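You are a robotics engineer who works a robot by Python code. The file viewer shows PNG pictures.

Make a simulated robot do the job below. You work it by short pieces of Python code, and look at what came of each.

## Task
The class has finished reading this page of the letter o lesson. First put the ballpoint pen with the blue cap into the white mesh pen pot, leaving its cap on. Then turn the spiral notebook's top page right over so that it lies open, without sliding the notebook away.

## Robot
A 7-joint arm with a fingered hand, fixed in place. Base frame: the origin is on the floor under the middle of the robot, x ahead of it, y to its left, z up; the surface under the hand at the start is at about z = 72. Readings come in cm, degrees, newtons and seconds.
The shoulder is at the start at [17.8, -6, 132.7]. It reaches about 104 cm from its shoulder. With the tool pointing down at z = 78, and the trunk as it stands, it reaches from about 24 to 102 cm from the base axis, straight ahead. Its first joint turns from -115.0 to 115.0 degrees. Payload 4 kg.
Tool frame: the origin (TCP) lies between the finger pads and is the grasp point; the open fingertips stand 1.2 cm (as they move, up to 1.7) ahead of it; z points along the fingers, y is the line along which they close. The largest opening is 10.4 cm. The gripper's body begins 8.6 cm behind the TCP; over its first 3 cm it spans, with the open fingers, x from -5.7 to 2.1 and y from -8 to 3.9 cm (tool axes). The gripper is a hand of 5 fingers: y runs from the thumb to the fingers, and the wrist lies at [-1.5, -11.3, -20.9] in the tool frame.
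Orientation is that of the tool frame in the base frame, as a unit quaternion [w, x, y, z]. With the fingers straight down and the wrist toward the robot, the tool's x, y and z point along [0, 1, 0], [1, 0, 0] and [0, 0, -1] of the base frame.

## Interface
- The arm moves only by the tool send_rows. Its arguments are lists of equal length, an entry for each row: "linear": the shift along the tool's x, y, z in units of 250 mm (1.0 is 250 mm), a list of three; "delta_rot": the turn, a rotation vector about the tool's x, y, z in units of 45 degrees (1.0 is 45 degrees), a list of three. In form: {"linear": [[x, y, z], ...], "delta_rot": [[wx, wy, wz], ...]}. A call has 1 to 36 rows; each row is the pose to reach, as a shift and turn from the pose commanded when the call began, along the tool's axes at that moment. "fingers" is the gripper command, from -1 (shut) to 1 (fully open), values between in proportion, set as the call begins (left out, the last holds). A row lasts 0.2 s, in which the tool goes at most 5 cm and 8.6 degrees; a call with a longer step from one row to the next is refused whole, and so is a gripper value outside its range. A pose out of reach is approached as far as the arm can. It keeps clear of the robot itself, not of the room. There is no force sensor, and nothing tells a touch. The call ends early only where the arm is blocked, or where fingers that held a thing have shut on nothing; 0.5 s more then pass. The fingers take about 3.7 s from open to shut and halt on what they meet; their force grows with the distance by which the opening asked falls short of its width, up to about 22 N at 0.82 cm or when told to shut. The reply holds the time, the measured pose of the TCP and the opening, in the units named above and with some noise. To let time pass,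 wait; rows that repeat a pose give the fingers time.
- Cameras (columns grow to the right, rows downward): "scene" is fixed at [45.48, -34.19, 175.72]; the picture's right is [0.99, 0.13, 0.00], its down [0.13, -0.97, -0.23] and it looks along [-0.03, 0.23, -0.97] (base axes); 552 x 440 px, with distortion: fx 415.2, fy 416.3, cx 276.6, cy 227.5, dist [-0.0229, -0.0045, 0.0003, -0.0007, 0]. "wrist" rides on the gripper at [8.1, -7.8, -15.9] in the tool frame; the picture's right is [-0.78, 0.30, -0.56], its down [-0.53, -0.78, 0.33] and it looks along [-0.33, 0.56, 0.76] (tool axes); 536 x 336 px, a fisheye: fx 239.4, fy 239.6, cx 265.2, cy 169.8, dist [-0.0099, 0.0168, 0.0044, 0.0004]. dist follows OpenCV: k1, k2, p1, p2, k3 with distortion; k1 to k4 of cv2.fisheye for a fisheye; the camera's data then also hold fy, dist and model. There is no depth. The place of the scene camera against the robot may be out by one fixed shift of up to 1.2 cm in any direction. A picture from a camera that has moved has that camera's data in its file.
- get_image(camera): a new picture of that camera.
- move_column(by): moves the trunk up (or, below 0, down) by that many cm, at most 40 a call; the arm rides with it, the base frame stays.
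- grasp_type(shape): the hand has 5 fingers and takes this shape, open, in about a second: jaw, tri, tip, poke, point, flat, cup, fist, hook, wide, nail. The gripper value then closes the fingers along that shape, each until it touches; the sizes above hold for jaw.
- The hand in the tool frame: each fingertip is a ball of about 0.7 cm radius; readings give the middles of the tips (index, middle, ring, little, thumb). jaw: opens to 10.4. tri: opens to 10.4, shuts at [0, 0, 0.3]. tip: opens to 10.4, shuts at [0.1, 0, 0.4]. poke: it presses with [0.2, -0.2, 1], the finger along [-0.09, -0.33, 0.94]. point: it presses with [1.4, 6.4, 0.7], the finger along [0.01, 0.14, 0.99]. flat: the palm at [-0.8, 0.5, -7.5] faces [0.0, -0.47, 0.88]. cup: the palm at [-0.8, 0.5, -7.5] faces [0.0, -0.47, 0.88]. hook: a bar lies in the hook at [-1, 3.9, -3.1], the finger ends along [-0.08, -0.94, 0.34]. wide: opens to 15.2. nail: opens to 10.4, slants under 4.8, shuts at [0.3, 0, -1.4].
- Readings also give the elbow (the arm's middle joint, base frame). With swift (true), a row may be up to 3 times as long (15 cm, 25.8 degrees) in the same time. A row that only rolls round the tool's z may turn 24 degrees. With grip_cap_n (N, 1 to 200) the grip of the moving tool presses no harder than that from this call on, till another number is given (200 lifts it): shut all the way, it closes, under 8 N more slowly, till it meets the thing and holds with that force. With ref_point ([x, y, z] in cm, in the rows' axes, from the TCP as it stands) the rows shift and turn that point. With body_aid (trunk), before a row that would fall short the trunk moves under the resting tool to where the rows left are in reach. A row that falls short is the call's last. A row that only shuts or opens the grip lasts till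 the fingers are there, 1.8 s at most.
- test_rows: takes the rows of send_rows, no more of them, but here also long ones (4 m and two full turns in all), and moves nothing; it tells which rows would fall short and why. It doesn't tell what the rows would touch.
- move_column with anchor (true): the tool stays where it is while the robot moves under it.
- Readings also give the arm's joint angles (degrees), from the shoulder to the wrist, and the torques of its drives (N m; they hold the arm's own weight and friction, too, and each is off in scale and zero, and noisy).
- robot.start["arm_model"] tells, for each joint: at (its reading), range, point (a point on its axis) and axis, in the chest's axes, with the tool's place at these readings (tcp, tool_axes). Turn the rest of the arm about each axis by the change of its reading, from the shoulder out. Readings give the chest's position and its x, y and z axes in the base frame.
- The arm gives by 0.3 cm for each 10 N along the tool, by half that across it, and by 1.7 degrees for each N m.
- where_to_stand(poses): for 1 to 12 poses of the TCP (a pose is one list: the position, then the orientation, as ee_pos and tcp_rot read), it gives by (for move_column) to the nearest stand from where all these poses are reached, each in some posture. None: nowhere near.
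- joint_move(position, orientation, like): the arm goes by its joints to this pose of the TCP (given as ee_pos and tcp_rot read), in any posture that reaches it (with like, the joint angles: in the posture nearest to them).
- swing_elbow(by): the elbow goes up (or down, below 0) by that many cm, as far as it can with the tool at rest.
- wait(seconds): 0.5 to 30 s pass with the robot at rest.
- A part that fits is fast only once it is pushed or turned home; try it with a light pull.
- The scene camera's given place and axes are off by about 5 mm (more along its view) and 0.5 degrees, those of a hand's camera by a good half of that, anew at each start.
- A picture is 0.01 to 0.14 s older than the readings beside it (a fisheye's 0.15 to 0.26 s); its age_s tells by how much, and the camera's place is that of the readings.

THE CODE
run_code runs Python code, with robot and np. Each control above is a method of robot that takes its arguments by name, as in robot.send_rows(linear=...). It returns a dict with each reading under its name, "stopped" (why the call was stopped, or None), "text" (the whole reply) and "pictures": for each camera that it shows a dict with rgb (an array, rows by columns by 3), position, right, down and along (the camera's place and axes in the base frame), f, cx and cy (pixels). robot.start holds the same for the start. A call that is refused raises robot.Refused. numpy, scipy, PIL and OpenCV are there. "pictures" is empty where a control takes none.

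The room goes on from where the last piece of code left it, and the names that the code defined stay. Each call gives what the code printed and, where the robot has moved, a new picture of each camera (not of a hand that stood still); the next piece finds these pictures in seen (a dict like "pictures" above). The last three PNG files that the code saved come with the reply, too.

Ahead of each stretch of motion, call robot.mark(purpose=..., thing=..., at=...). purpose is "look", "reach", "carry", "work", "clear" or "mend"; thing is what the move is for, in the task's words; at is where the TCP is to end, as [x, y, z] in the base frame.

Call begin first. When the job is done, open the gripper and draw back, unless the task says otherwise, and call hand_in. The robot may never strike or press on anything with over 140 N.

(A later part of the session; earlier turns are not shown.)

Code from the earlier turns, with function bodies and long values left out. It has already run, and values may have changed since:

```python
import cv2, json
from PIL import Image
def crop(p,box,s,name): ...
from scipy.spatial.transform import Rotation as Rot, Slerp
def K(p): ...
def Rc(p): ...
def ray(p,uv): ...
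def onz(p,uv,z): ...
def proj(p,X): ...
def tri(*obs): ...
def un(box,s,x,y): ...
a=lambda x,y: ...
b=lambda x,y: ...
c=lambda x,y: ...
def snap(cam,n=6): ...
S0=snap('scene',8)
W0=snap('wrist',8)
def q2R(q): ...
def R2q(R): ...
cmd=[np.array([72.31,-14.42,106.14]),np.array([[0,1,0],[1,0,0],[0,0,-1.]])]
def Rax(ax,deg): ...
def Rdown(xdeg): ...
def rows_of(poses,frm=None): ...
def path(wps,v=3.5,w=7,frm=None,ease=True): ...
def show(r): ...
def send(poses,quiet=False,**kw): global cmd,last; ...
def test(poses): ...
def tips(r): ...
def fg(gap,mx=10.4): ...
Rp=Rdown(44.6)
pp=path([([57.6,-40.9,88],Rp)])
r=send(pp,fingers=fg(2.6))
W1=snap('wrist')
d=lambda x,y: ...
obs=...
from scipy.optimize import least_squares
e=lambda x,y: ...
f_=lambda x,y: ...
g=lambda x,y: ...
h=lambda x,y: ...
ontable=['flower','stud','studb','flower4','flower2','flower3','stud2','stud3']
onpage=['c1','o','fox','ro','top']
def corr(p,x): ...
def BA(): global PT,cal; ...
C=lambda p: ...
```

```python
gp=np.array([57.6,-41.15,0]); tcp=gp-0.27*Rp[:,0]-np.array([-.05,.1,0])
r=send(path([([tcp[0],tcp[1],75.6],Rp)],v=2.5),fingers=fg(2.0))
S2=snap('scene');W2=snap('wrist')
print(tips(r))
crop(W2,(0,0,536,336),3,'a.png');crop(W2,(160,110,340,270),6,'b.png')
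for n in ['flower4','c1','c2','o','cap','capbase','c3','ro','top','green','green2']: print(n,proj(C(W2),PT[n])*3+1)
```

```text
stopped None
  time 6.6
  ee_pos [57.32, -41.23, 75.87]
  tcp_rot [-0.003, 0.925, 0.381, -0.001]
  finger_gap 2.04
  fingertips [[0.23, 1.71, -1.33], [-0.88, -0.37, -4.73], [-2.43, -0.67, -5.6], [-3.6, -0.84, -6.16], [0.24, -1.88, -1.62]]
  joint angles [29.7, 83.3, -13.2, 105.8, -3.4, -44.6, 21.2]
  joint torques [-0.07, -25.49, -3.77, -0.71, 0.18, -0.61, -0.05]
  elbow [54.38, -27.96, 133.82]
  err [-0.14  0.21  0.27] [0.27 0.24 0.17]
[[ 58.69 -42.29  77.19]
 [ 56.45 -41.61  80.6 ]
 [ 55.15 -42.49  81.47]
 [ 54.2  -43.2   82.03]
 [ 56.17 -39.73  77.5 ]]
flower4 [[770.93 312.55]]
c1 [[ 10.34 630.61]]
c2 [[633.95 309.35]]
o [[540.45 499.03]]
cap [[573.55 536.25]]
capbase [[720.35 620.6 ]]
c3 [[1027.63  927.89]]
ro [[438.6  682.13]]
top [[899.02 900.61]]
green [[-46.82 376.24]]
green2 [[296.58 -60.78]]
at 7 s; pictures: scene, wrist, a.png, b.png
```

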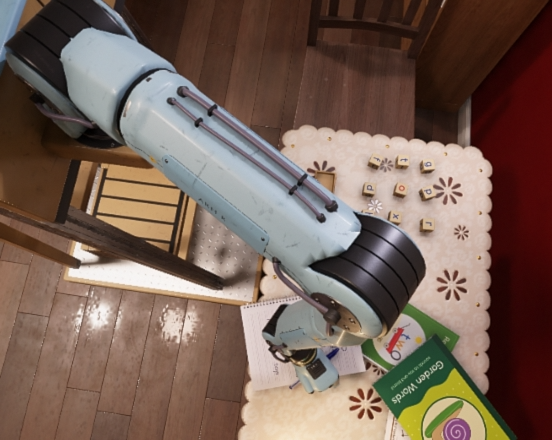

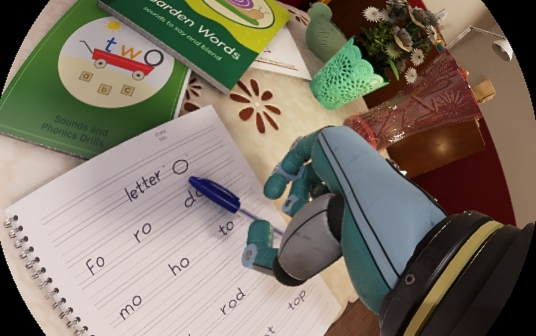

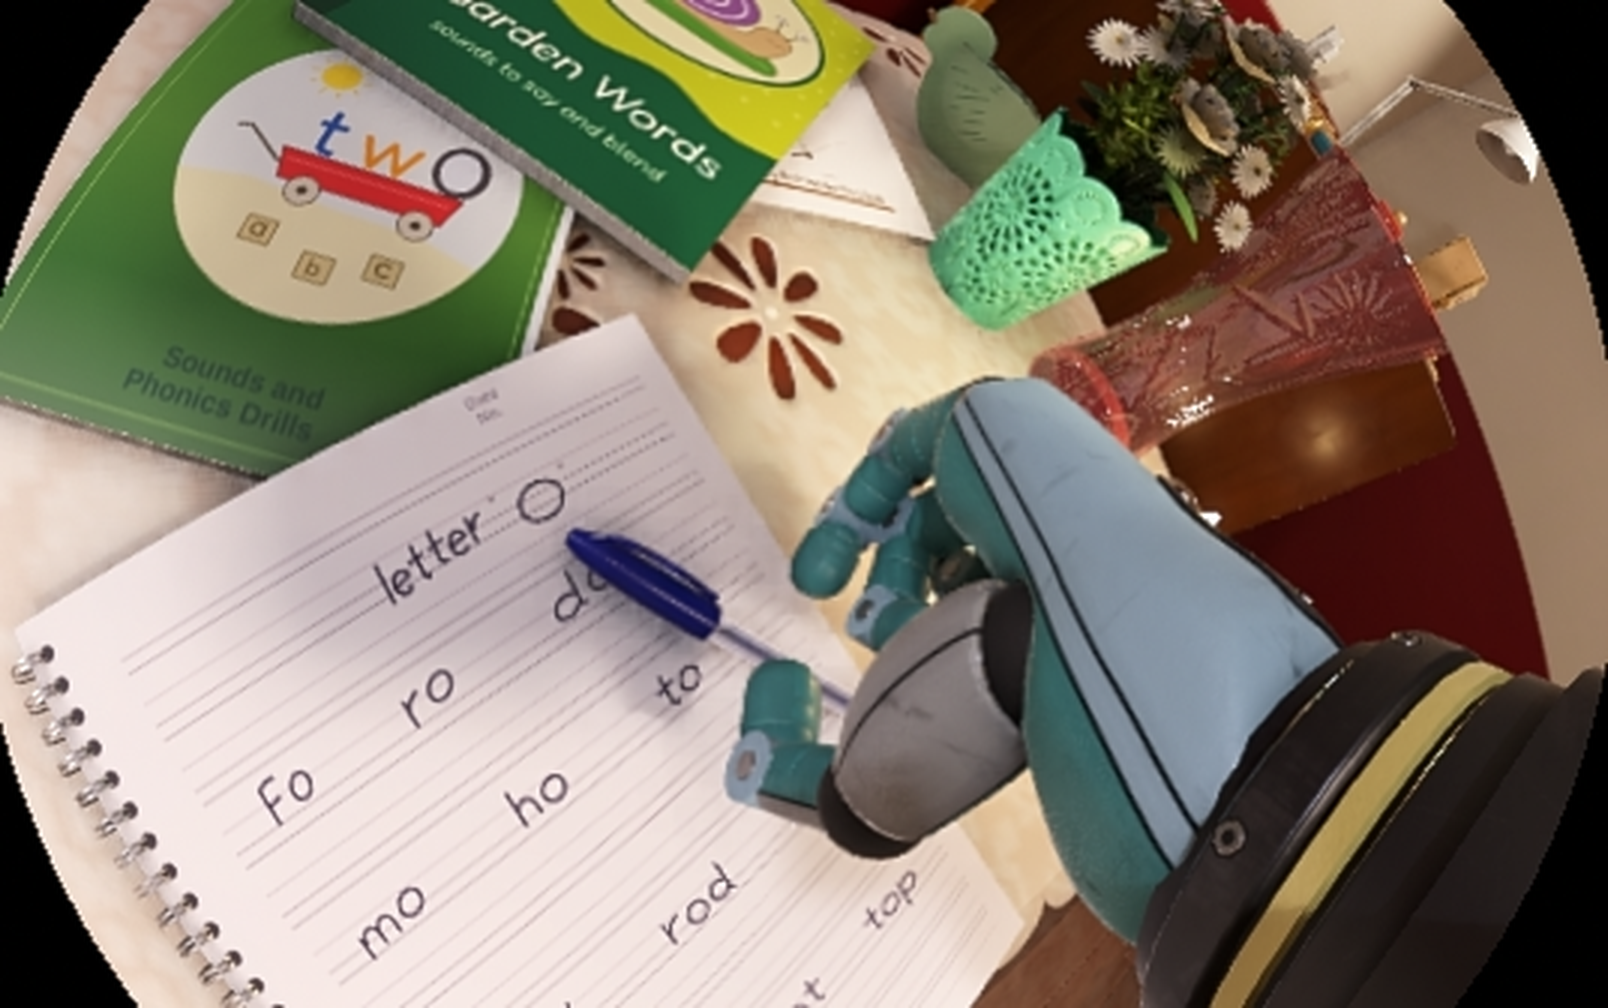

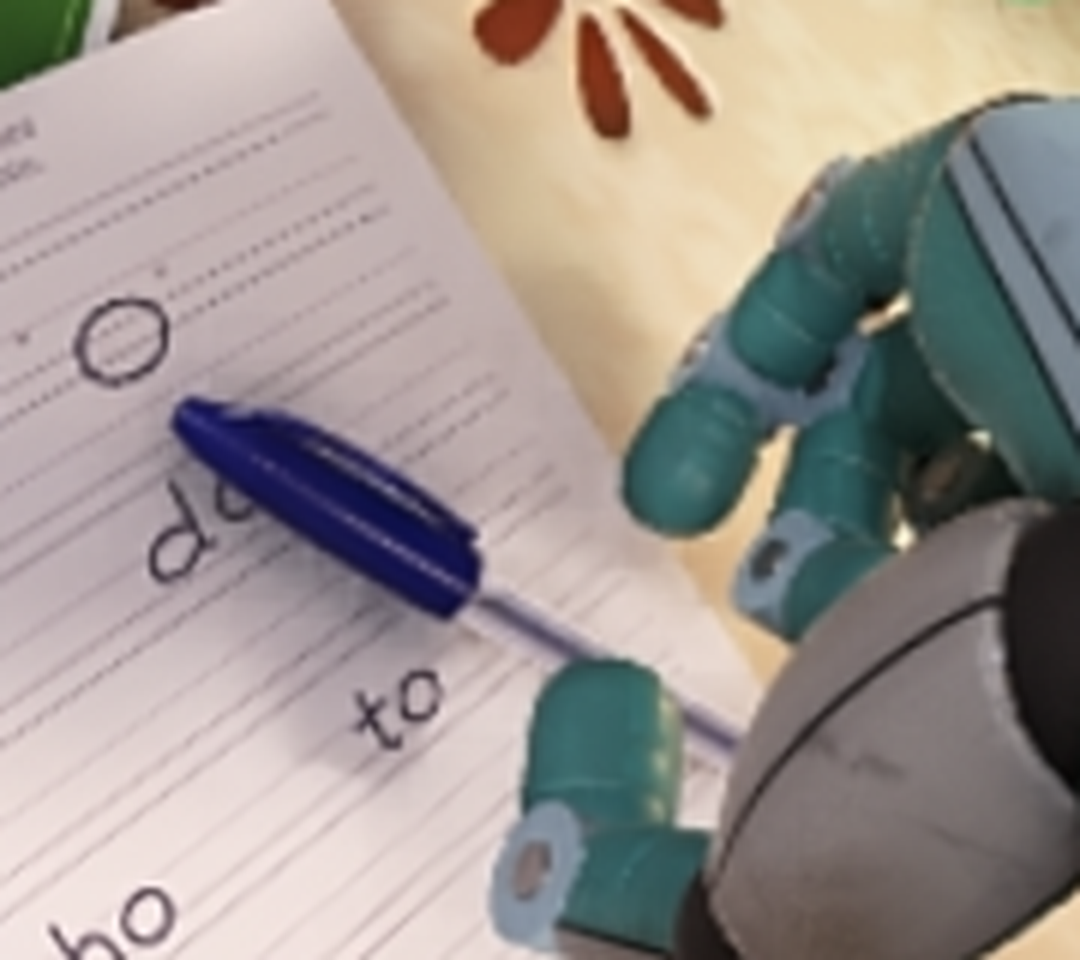

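```python
k_=lambda x,y:un((160,110),6,x,y)
for n,uv in dict(flower4=d(771,313),c1=d(14,630),c2=d(636,313),o=k_(123,341),cap=k_(188,414),capbase=k_(470,590),c3=d(1028,930),ro=d(440,683),top=d(893,899)).items(): obs[n].append((W2,uv))
obs['top']=obs['top'][1:]
obs['ho']=[(W1,g(866,415)),(W2,d(555,785))]; obs['mo']=[(W1,g(657,574)),(W2,d(410,902))]; obs['fo']=[(W1,g(505,413)),(W2,d(299,783))]
onpage+=['ho','mo','fo']
BA()
for z in (73.9,74.1,74.3): print(z,onz(C(W2),k_(500,610),z),onz(C(W2),k_(730,738),z),onz(C(W1),e(625,664),z),onz(C(W1),e(355,520),z))
def meas(n=5):
    rs=[robot.get_image(camera='wrist') for i in range(n)]
    return rs
rs=meas(); print(rs[0].keys())
```

```text
cal [ 0.26 -0.44 -0.63  0.13  0.4  -0.43  0.05 -0.03  0.14 -0.14  0.   -0.  ] z [71.85 73.34] [0.29 0.28] rms 0.5285452667971802
flower [ 88.96 -17.8   71.8 ] [0.22 0.23 0.3 ]
stud [ 95.67 -21.73  72.04] [0.25 0.26 0.3 ]
studb [ 95.63 -33.76  72.06] [0.26 0.27 0.3 ]
flower4 [ 69.79 -48.62  71.9 ] [0.21 0.23 0.29]
c1 [ 62.7  -22.01  73.35] [0.13 0.14 0.28]
c2 [ 68.64 -41.09  74.05] [0.19 0.19 0.3 ]
o [ 63.18 -36.67  73.37] [0.16 0.16 0.28]
cap [ 61.75 -36.94  74.31] [0.16 0.18 0.35]
green [ 70.07 -20.01  72.76] [0.16 0.17 0.34]
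green2 [ 90.94 -30.11  72.92] [0.27 0.25 0.34]
capbase [ 58.47 -40.1   74.46] [0.16 0.18 0.34]
c3 [ 42.98 -49.    73.15] [0.19 0.17 0.29]
fox [ 49.38 -31.39  73.32] [0.13 0.13 0.29]
ro [ 59.1  -32.6   73.34] [0.14 0.14 0.29]
top [ 47.96 -43.42  73.3 ] [0.16 0.17 0.28]
flower2 [65.08 -9.75 71.83] [0.15 0.16 0.31]
flower3 [67.99  0.23 71.85] [0.16 0.17 0.31]
stud2 [95.58 14.18 72.04] [0.26 0.28 0.31]
stud3 [44.32  2.02 72.05] [0.14 0.11 0.31]
redend [ 50.21 -11.41  72.61] [0.14 0.12 0.47]
ho [ 55.8  -34.64  73.33] [0.14 0.14 0.29]
mo [ 54.26 -30.04  73.34] [0.12 0.12 0.29]
fo [ 57.69 -28.44  73.34] [0.13 0.13 0.29]
73.9 [ 58.08 -40.77  73.9 ] [ 55.  -43.9  73.9] [ 53.15 -45.7   73.9 ] [ 58.37 -40.55  73.9 ]
74.1 [ 58.07 -40.65  74.1 ] [ 55.03 -43.74  74.1 ] [ 53.18 -45.59  74.1 ] [ 58.37 -40.48  74.1 ]
74.3 [ 58.07 -40.53  74.3 ] [ 55.06 -43.59  74.3 ] [ 53.21 -45.49  74.3 ] [ 58.37 -40.41  74.3 ]
dict_keys(['stopped', 'text', 'taken', 'pictures'])
at 7 s; pictures: none, as the robot has not moved
```

```python
p=cmd[0]+[.15,-.18,0]
r=send([(p+[0,0,-dz],Rp) for dz in (.7,1.5,2.2,2.7,3.0,3.15)])
print(tips(r))
W3=snap('wrist');crop(W3,(160,110,340,270),6,'b.png')
```

```text
stopped None
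  time 8.0
  ee_pos [57.55, -41.53, 72.82]
  tcp_rot [-0.002, 0.925, 0.381, -0.001]
  finger_gap 2.08
  fingertips [[0.23, 1.71, -1.33], [-0.88, -0.37, -4.73], [-2.43, -0.67, -5.6], [-3.6, -0.84, -6.16], [0.24, -1.88, -1.62]]
  joint angles [30.0, 87.3, -12.9, 101.4, -2.5, -44.2, 21.1]
  joint torques [-0.81, -23.69, -3.6, -0.22, 0.19, -0.02, -0.12]
  elbow [54.35, -28.14, 130.74]
  err [-0.06  0.09  0.37] [0.17 0.19 0.17]
[[ 58.92 -42.59  74.14]
 [ 56.68 -41.9   77.55]
 [ 55.37 -42.78  78.42]
 [ 54.42 -43.49  78.98]
 [ 56.4  -40.03  74.45]]
at 8 s; pictures: scene, wrist, b.png
```

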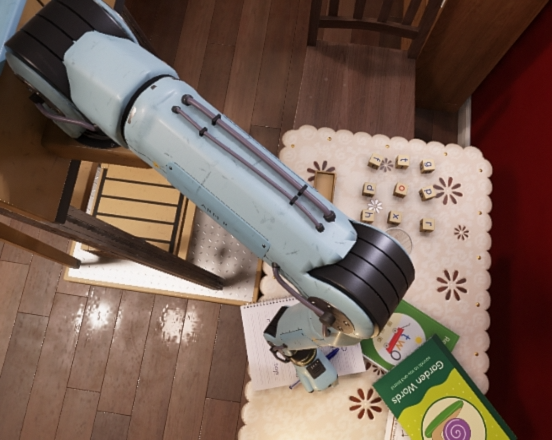

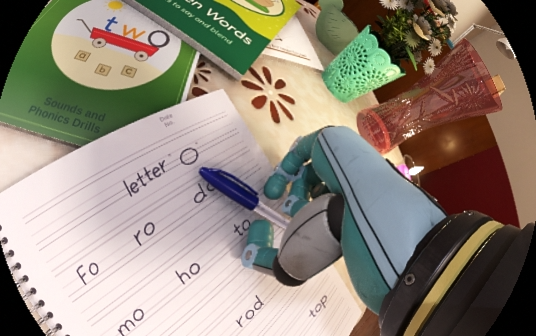

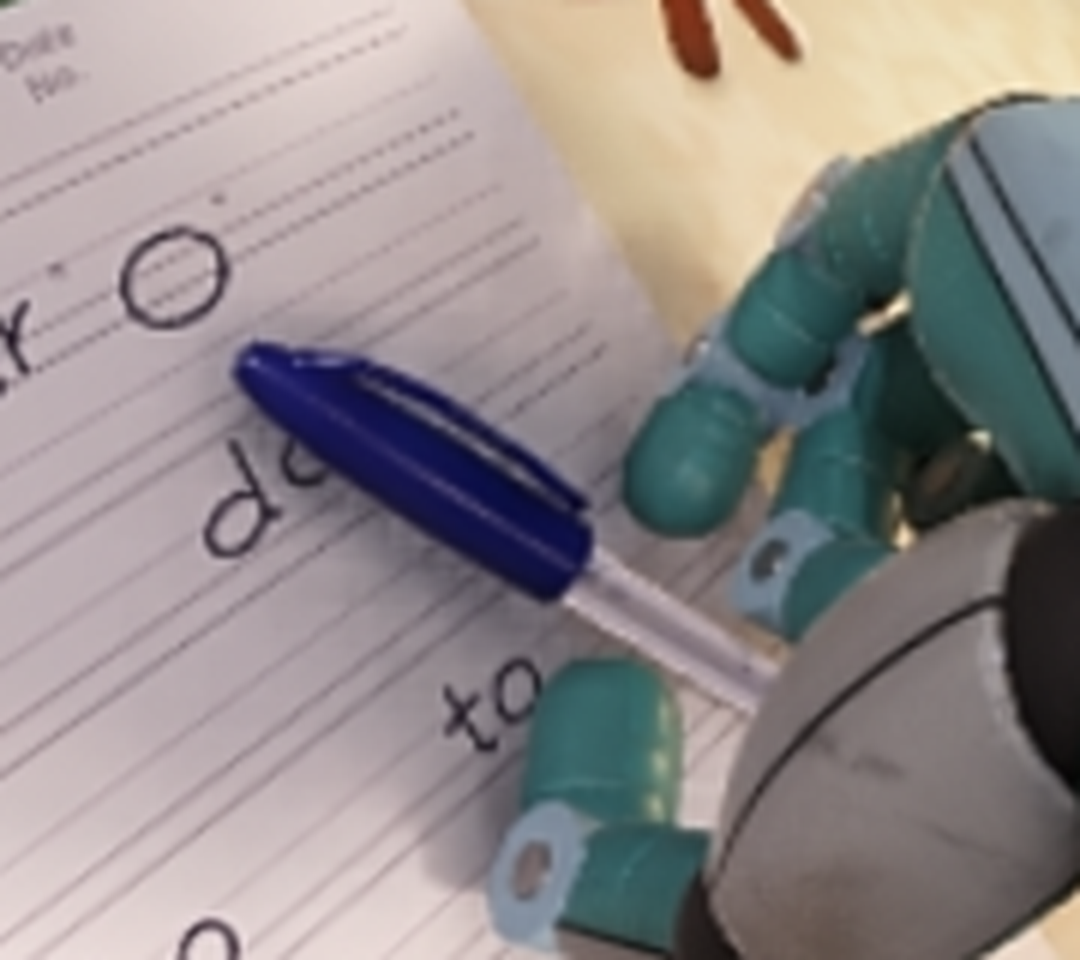

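```python
r=send([tuple(cmd)],fingers=-1,grip_cap_n=5)
print(tips(r))
W4=snap('wrist');crop(W4,(160,110,340,270),6,'b.png')
```

```text
stopped None
  time 9.9
  ee_pos [57.55, -41.5, 72.79]
  tcp_rot [-0.001, 0.925, 0.381, 0.0]
  finger_gap 0.4
  fingertips [[0.31, 0.68, -1.4], [-0.86, -0.48, -5.32], [-2.52, -0.7, -6.08], [-3.62, -0.81, -6.65], [0.31, -1.24, -1.51]]
  joint angles [30.0, 87.3, -12.9, 101.3, -2.5, -44.2, 21.1]
  joint torques [-0.7, -23.66, -3.68, 0.05, 0.11, 0.16, -0.15]
  elbow [54.35, -28.14, 130.74]
  err [-0.06  0.12  0.34] [0.11 0.04 0.17]
[[ 58.25 -41.77  74.19]
 [ 56.61 -41.77  78.11]
 [ 55.27 -42.79  78.87]
 [ 54.41 -43.49  79.44]
 [ 56.9  -40.4   74.3 ]]
at 10 s; pictures: scene, wrist, b.png
```

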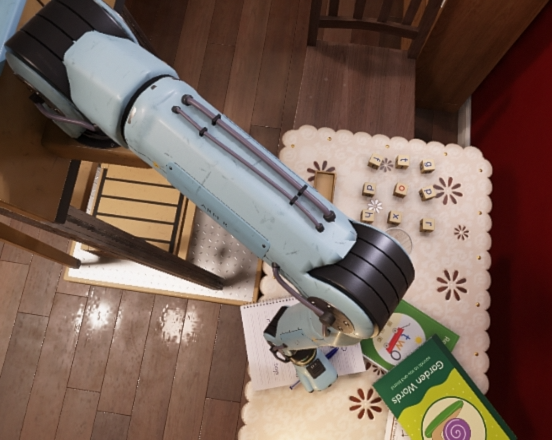

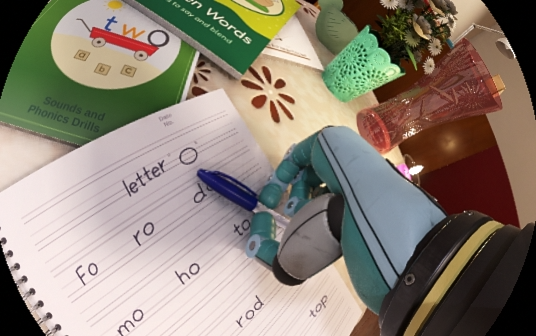

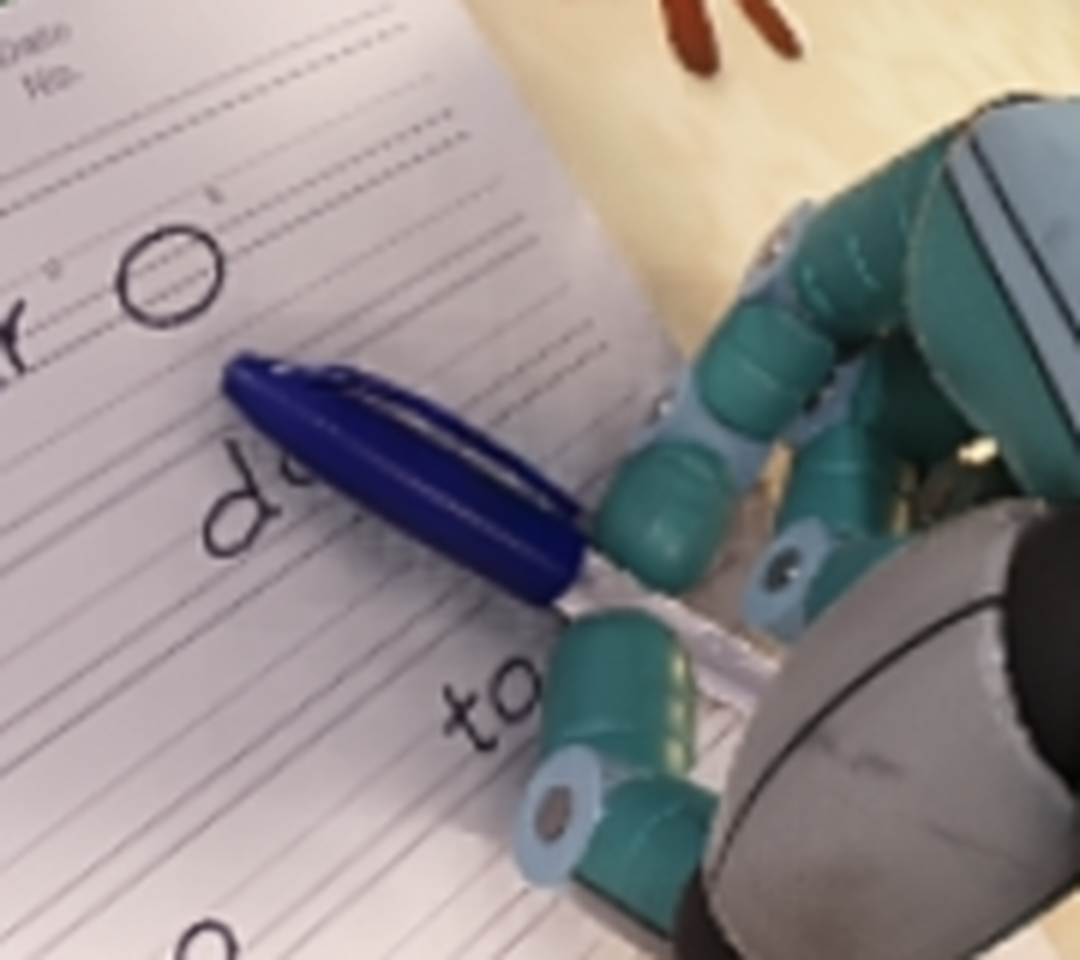

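```python
robot.mark(purpose='carry',thing='ballpoint pen with the blue cap',at=[72,-11.5,86])
p=cmd[0].copy()
r=send([(p+[0,0,dz],Rp) for dz in (.6,1.4,2.2,3.0,3.8,4.8,6)])
print(tips(r))
W5=snap('wrist');S5=snap('scene');crop(W5,(160,110,340,270),6,'b.png');crop(S5,(260,320,380,420),8,'a.png')
```

```text
stopped None
  time 11.9
  ee_pos [57.57, -41.39, 78.63]
  tcp_rot [-0.002, 0.925, 0.381, -0.002]
  finger_gap 0.26
  fingertips [[0.35, 0.67, -1.24], [-0.83, -0.29, -5.74], [-2.55, -0.46, -6.41], [-3.73, -0.61, -6.94], [0.33, -1.12, -1.53]]
  joint angles [29.7, 79.4, -13.3, 109.0, -4.1, -44.0, 21.0]
  joint torques [-0.38, -26.07, -3.89, -0.72, 0.04, -0.45, 0.03]
  elbow [54.41, -27.77, 136.66]
  err [-0.04  0.23  0.18] [0.13 0.3  0.17]
[[ 58.3  -41.62  79.87]
 [ 56.81 -41.78  84.37]
 [ 55.47 -42.87  85.05]
 [ 54.53 -43.6   85.58]
 [ 57.02 -40.37  80.17]]
at 12 s; pictures: scene, wrist, b.png, a.png
```

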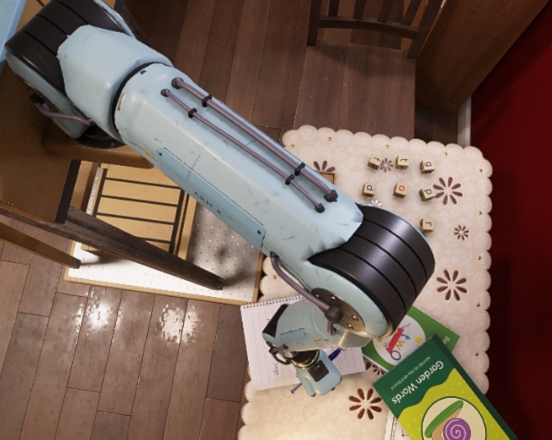

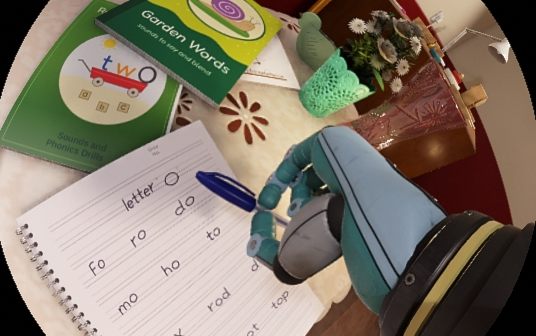

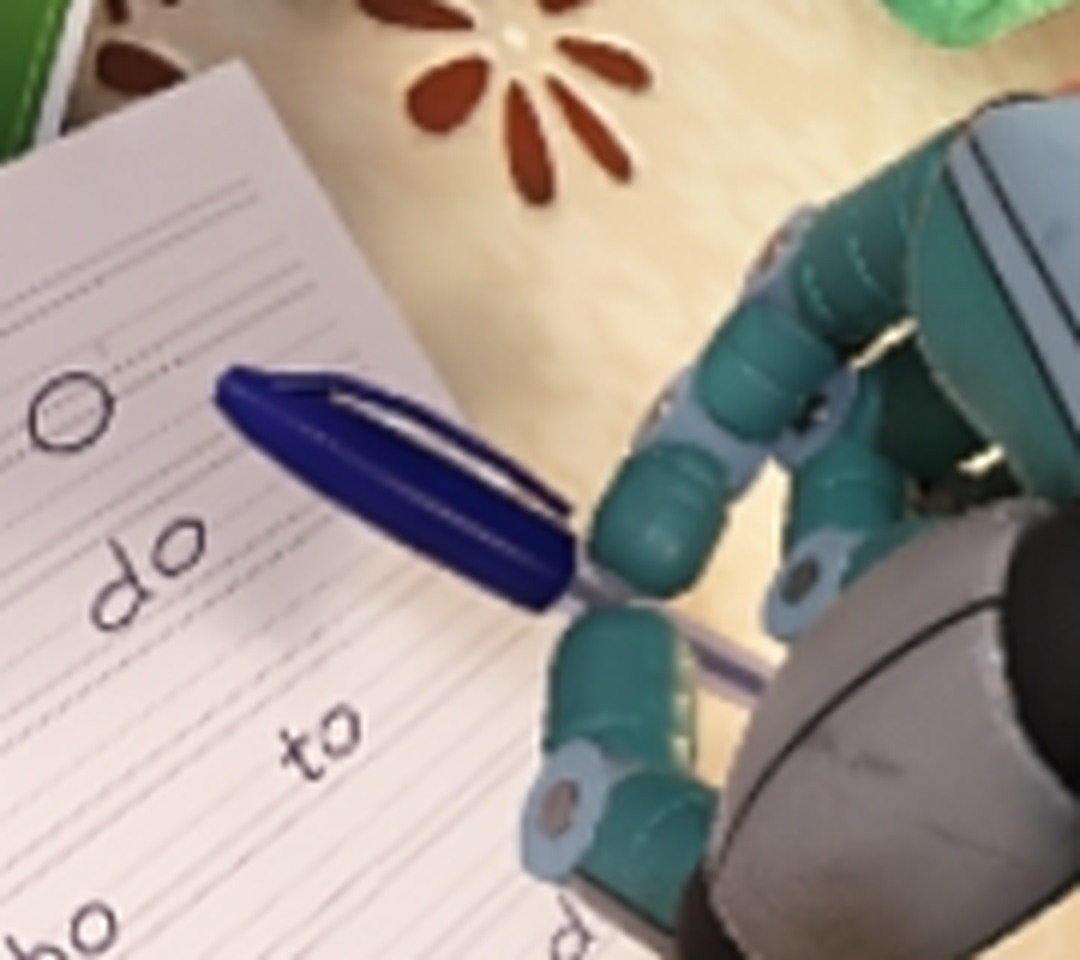

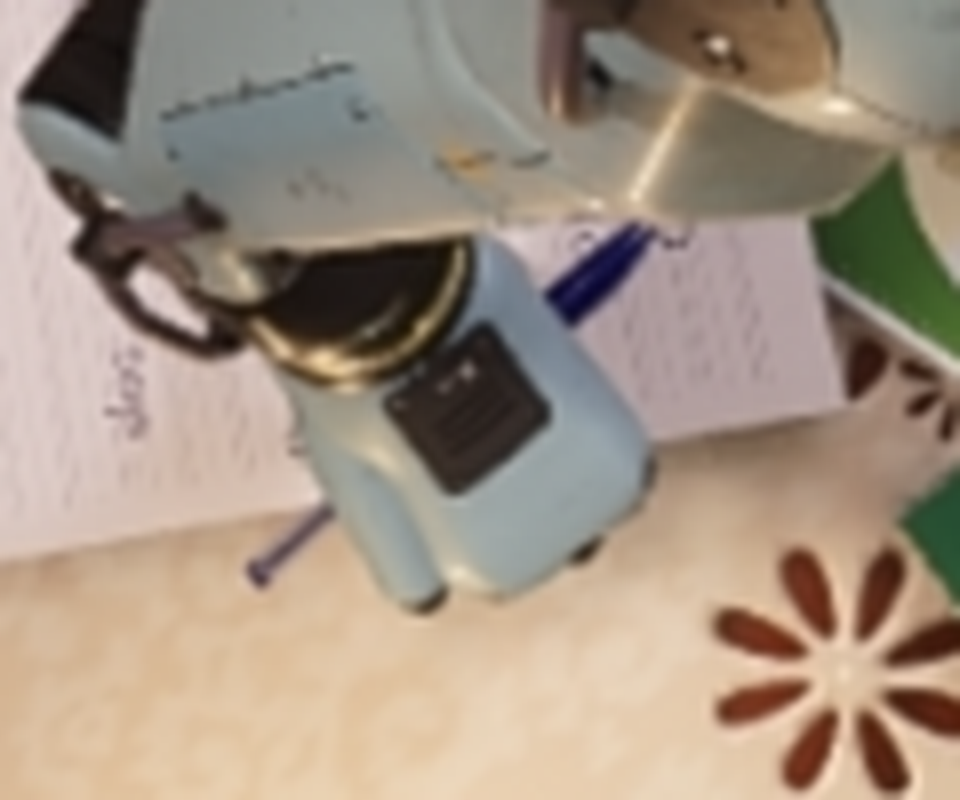

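```python
Rm=q2R(r['tcp_rot']);pm=np.array(r['ee_pos'])
print('end in tool',Rm.T@(onz(C(S5),un((260,320),8,258,574),79.5)-pm))
pot=np.array([71.7,-11.58,81.2])
Ri=Rp@Rax([0,1,0],70); print(Ri)
xh=Rp[:,0]
pin=np.array([.33,-.2,-.95]); pend=np.array([-8.0,-.2,-.95])
tin=pot+0.7*xh-Ri@pin+[0.05,-.2,0]; tin[2]=85.0
above=tin+Ri[:,0]*3+[0,0,3.6]
print(tin,tin+Ri@pend-pot,above+Ri@pend-pot)
pp=path([([60,-36.5,86.5],Rp@Rax([0,1,0],14)),([68,-20,93],Rp@Rax([0,1,0],52)),(above,Ri)],v=2.8,w=5.5)
t=robot.test_rows(**rows_of(pp));print(len(pp),t['text'])
if 'every row is in reach' in t['text']:
    r=send(pp)
    W6=snap('wrist');S6=snap('scene');crop(W6,(0,0,536,336),3,'b.png');crop(S6,(320,180,460,310),7,'a.png')
```

```text
end in tool [-8.22  0.01 -0.85]
[[ 0.24  0.7   0.67]
 [ 0.24 -0.71  0.66]
 [ 0.94  0.   -0.34]]
[ 72.94 -10.88  85.  ] [-1.48 -1.71 -3.39] [-0.75 -0.99  3.03]
17 every row is in reach
fingertips at the last pose, as now bent (base frame): [[73.3, -11.3, 92.4], [69.4, -13.8, 92.7], [68.4, -14.5, 91.5], [67.7, -15.0, 90.5], [71.9, -10.2, 92.4]]
  stopped None
  time 15.9
  ee_pos [73.66, -10.0, 91.71]
  tcp_rot [-0.217, 0.759, 0.31, 0.53]
  finger_gap 0.21
  fingertips [[0.51, 0.58, -1.35], [-0.83, -0.29, -5.74], [-2.55, -0.46, -6.41], [-3.73, -0.61, -6.94], [0.33, -1.12, -1.53]]
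  joint angles [41.4, 86.7, 21.7, 116.0, -33.6, -77.6, 45.9]
  joint torques [-1.26, -23.56, 4.42, 0.7, -0.81, -0.87, -0.03]
  elbow [50.61, -32.98, 131.64]
  err [-0.01  0.16  0.29] [-0.06  0.12 -0.13]
at 16 s; pictures: scene, wrist, b.png, a.png
```

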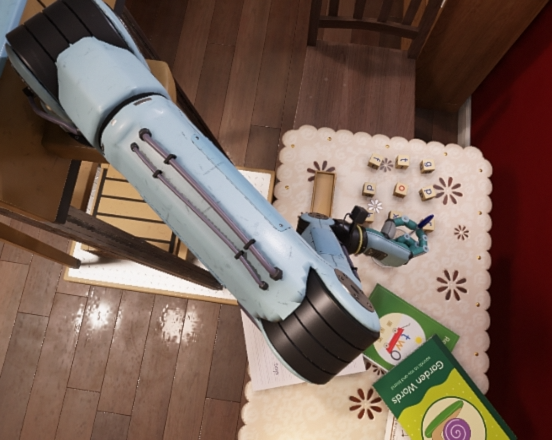

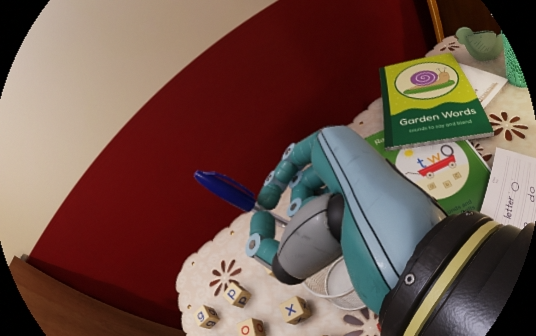

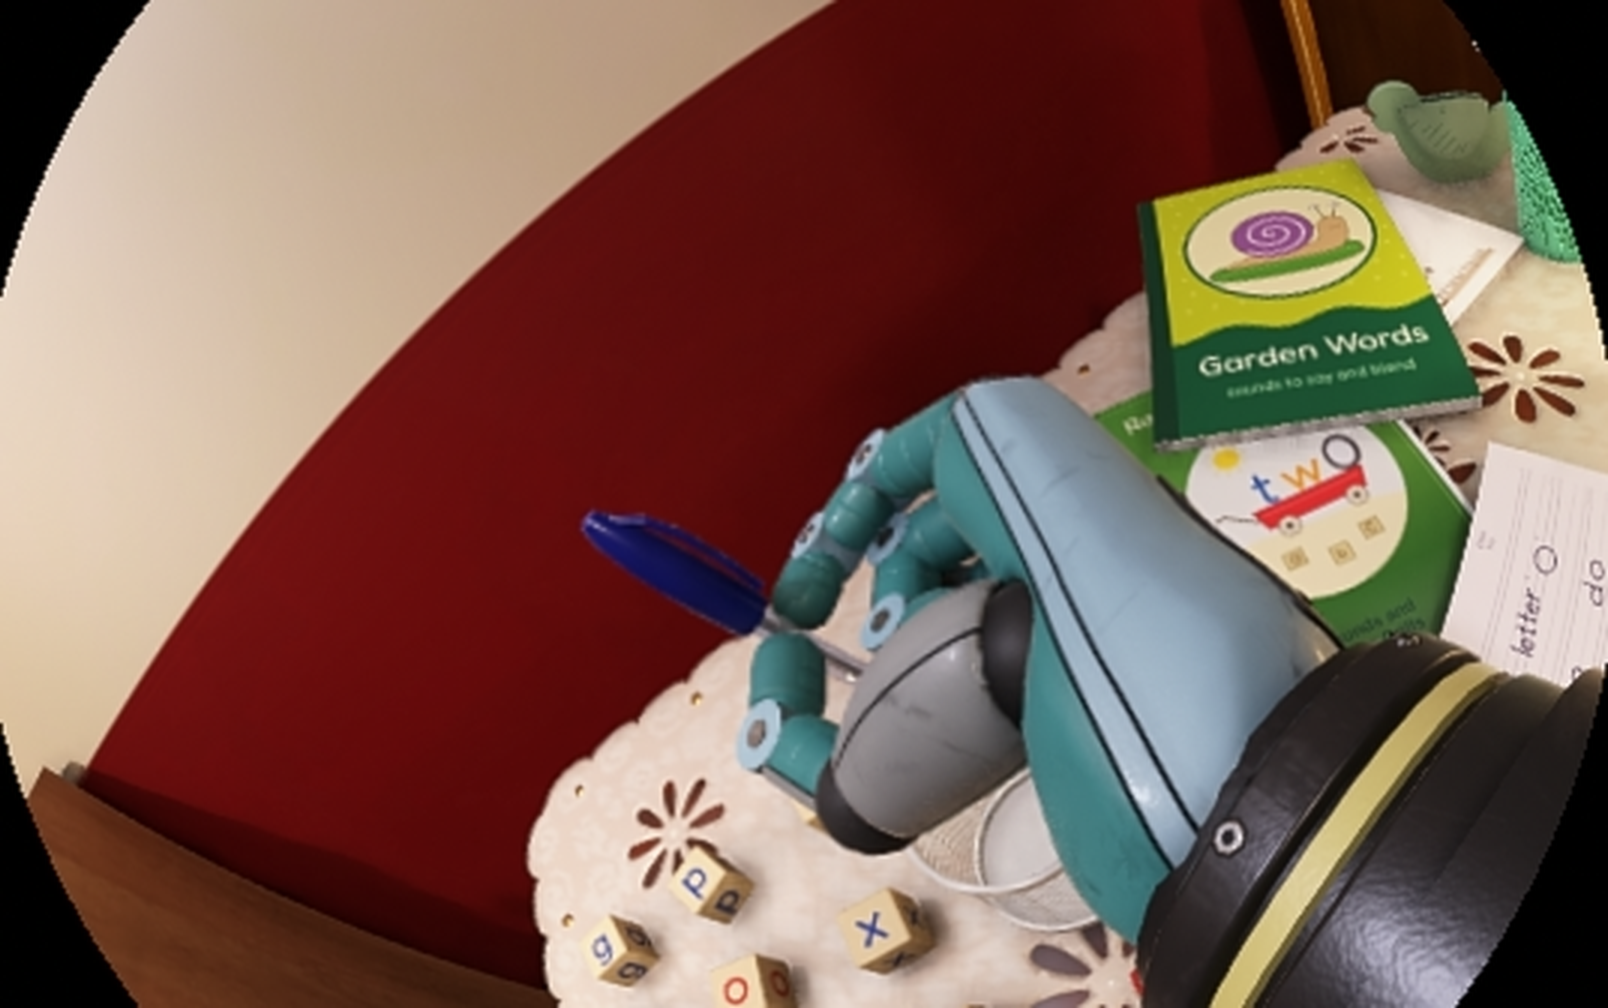

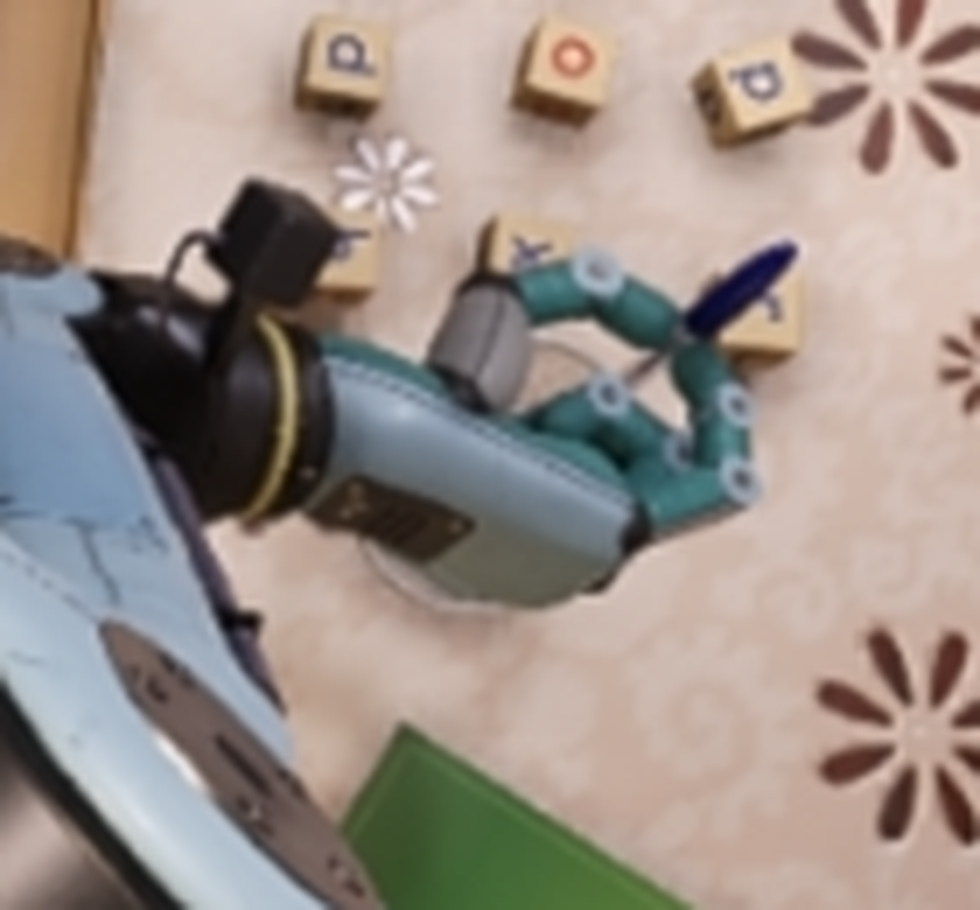

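```python
m=lambda x,y:un((320,180),7,x,y)
X1,e1=tri((C(S6),m(786,252)),(C(W6),d(592,523))); X2,e2=tri((C(S6),m(697,326)),(C(W6),d(753,617)))
print(X1,e1,X2,e2); Rm=q2R(r['tcp_rot']);pm=np.array(r['ee_pos']); print(Rm.T@(X1-pm),Rm.T@(X2-pm))
u=(pm+Rm@pin)-X1;u/=np.linalg.norm(u);print('end',X1+14.1*u-pot)
def overlay(p,pts,box,s,name,col=(0,255,0)):
    im=Image.fromarray(p['rgb']).crop(box); im=np.array(im.resize((im.width*s,im.height*s),Image.LANCZOS))
    for uv in proj(C(p),pts): cv2.circle(im,(int((uv[0]-box[0]+.5)*s),int((uv[1]-box[1]+.5)*s)),2,col,-1)
    Image.fromarray(im).save(name)
th=np.radians(np.arange(0,360,12)); ring=lambda z,rr=4.1:np.c_[pot[0]+rr*np.cos(th),pot[1]+rr*np.sin(th),0*th+z]
overlay(W6,np.r_[ring(81.2),ring(72)],(280,230,400,330),8,'a.png')
overlay(S0,np.r_[ring(81.2),ring(72)],(355,215,425,280),12,'b.png')
```

```text
[73.85 -8.82 97.85] [0.09, 0.09] [ 72.82 -10.05  93.67] [0.03, 0.03]
[ 6.1  -0.72 -1.21] [ 1.62 -0.55 -1.27]
end [-0.   -1.1   3.26]
at 16 s; pictures: a.png, b.png
```

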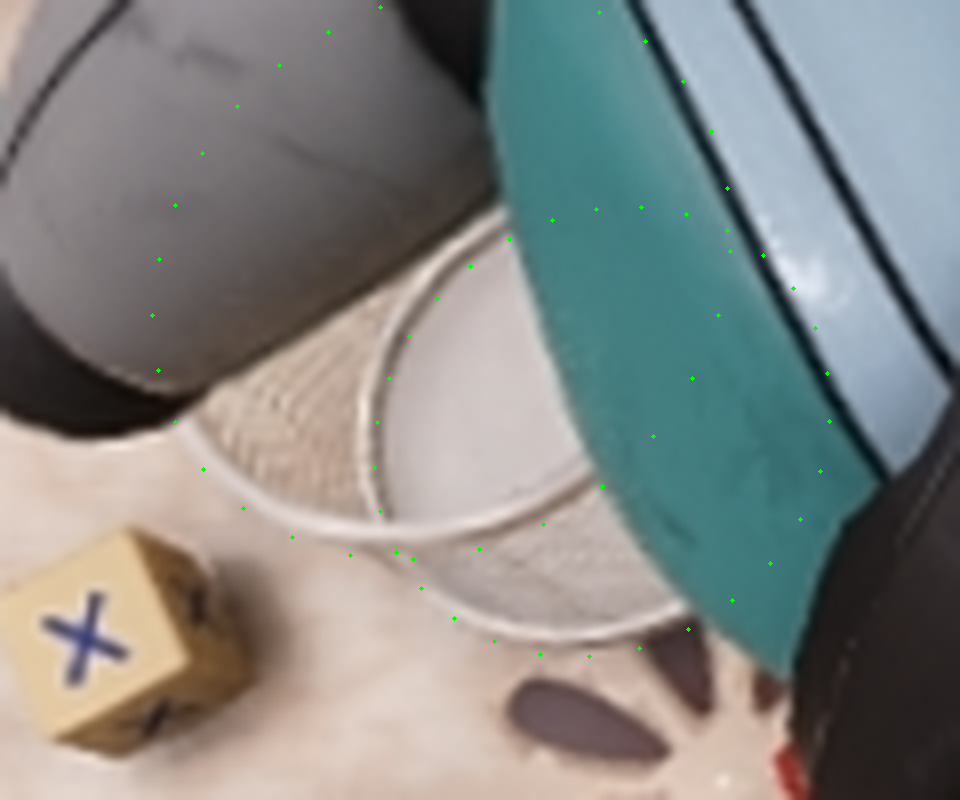

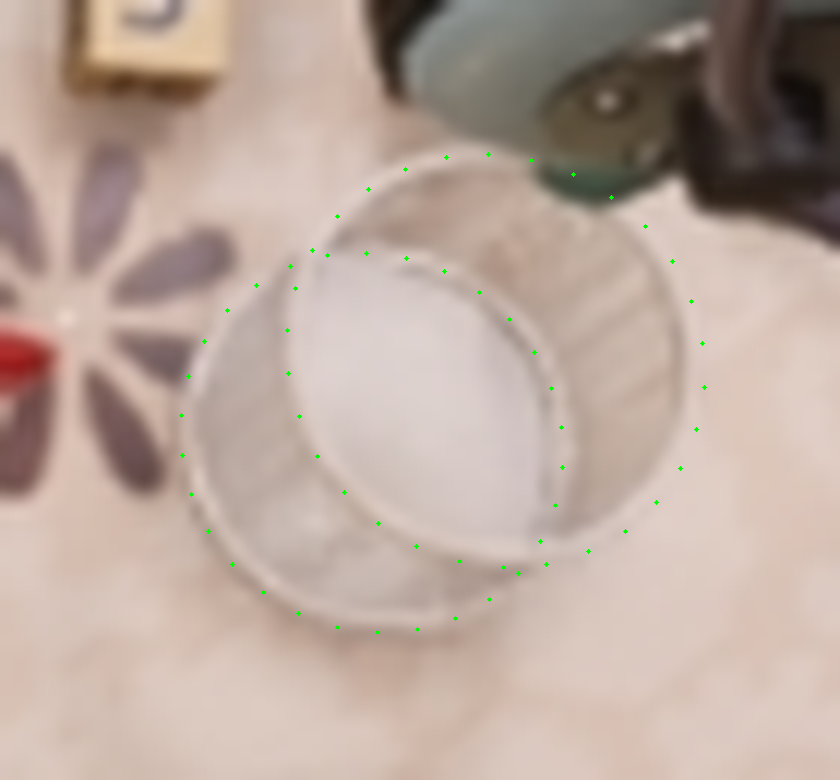

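```python
tin2=tin+[-.3,0,-.2]
r=send(path([(tin2,Ri)],v=1.6))
W7=snap('wrist');S7=snap('scene');crop(W7,(160,110,400,330),5,'b.png');crop(S7,(320,180,460,310),7,'a.png')
```

```text
stopped None
  time 17.6
  ee_pos [72.55, -10.59, 85.11]
  tcp_rot [-0.217, 0.758, 0.311, 0.53]
  finger_gap 0.21
  fingertips [[0.51, 0.58, -1.35], [-0.83, -0.29, -5.74], [-2.55, -0.46, -6.41], [-3.73, -0.61, -6.94], [0.33, -1.12, -1.53]]
  joint angles [41.3, 94.8, 18.9, 107.8, -37.5, -78.0, 47.7]
  joint torques [-0.17, -23.63, 3.51, 0.82, -0.69, -0.79, -0.04]
  elbow [50.23, -32.86, 125.11]
  err [-0.09  0.29  0.31] [-0.09  0.04 -0.01]
at 18 s; pictures: scene, wrist, b.png, a.png
```

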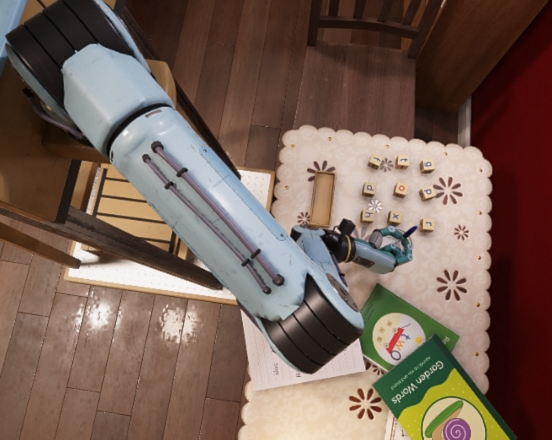

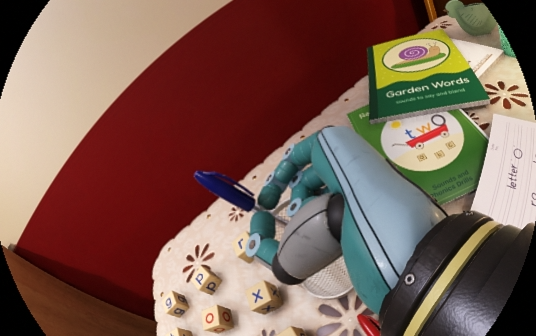

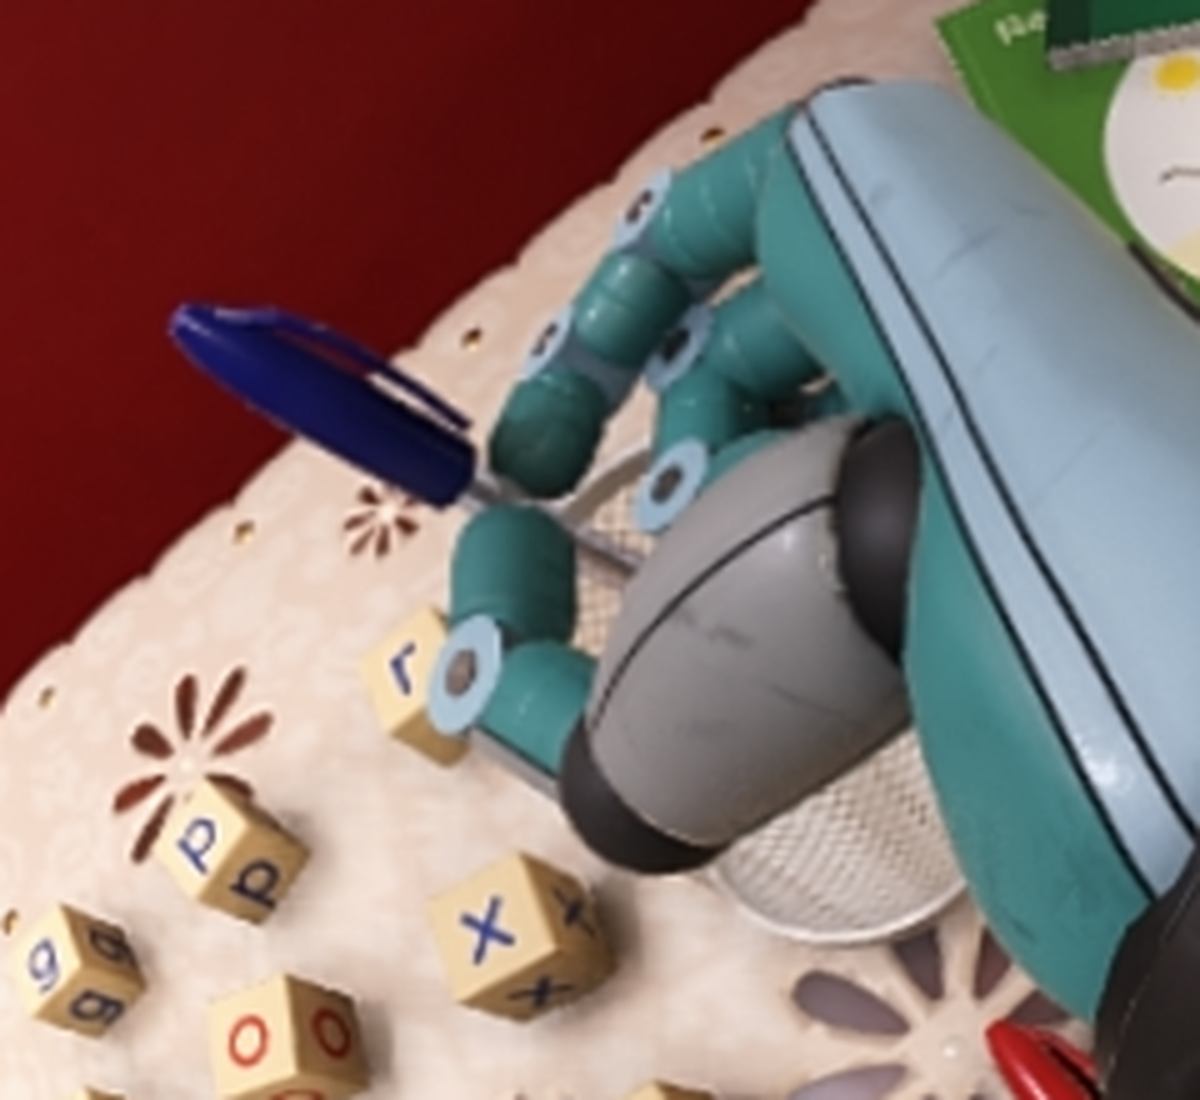

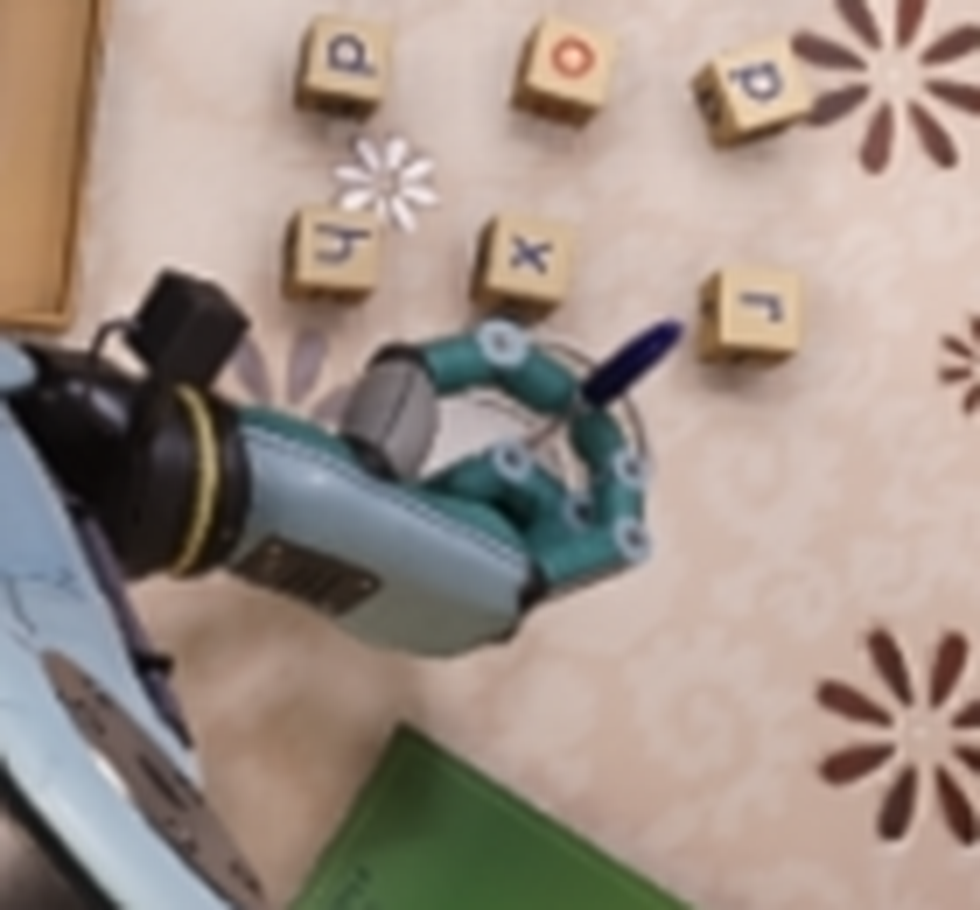

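```python
robot.mark(purpose='clear',thing='ballpoint pen with the blue cap',at=cmd[0].tolist())
r=send([tuple(cmd)],fingers=fg(2.6))
W8=snap('wrist');S8=snap('scene');crop(W8,(160,110,400,330),5,'b.png');crop(S8,(320,180,460,310),7,'a.png')
```

```text
stopped None
  time 19.1
  ee_pos [72.57, -10.61, 85.12]
  tcp_rot [-0.217, 0.759, 0.31, 0.53]
  finger_gap 2.64
  fingertips [[0.29, 1.96, -1.36], [-0.85, -0.33, -4.76], [-2.47, -0.7, -5.75], [-3.55, -0.87, -6.39], [0.25, -2.11, -1.53]]
  joint angles [41.3, 94.7, 18.9, 107.8, -37.5, -78.0, 47.7]
  joint torques [-0.75, -23.73, 3.74, 1.34, -0.7, -0.82, -0.12]
  elbow [50.23, -32.86, 125.11]
  err [-0.07  0.27  0.32] [-0.06  0.12 -0.13]
at 19 s; pictures: scene, wrist, b.png, a.png
```

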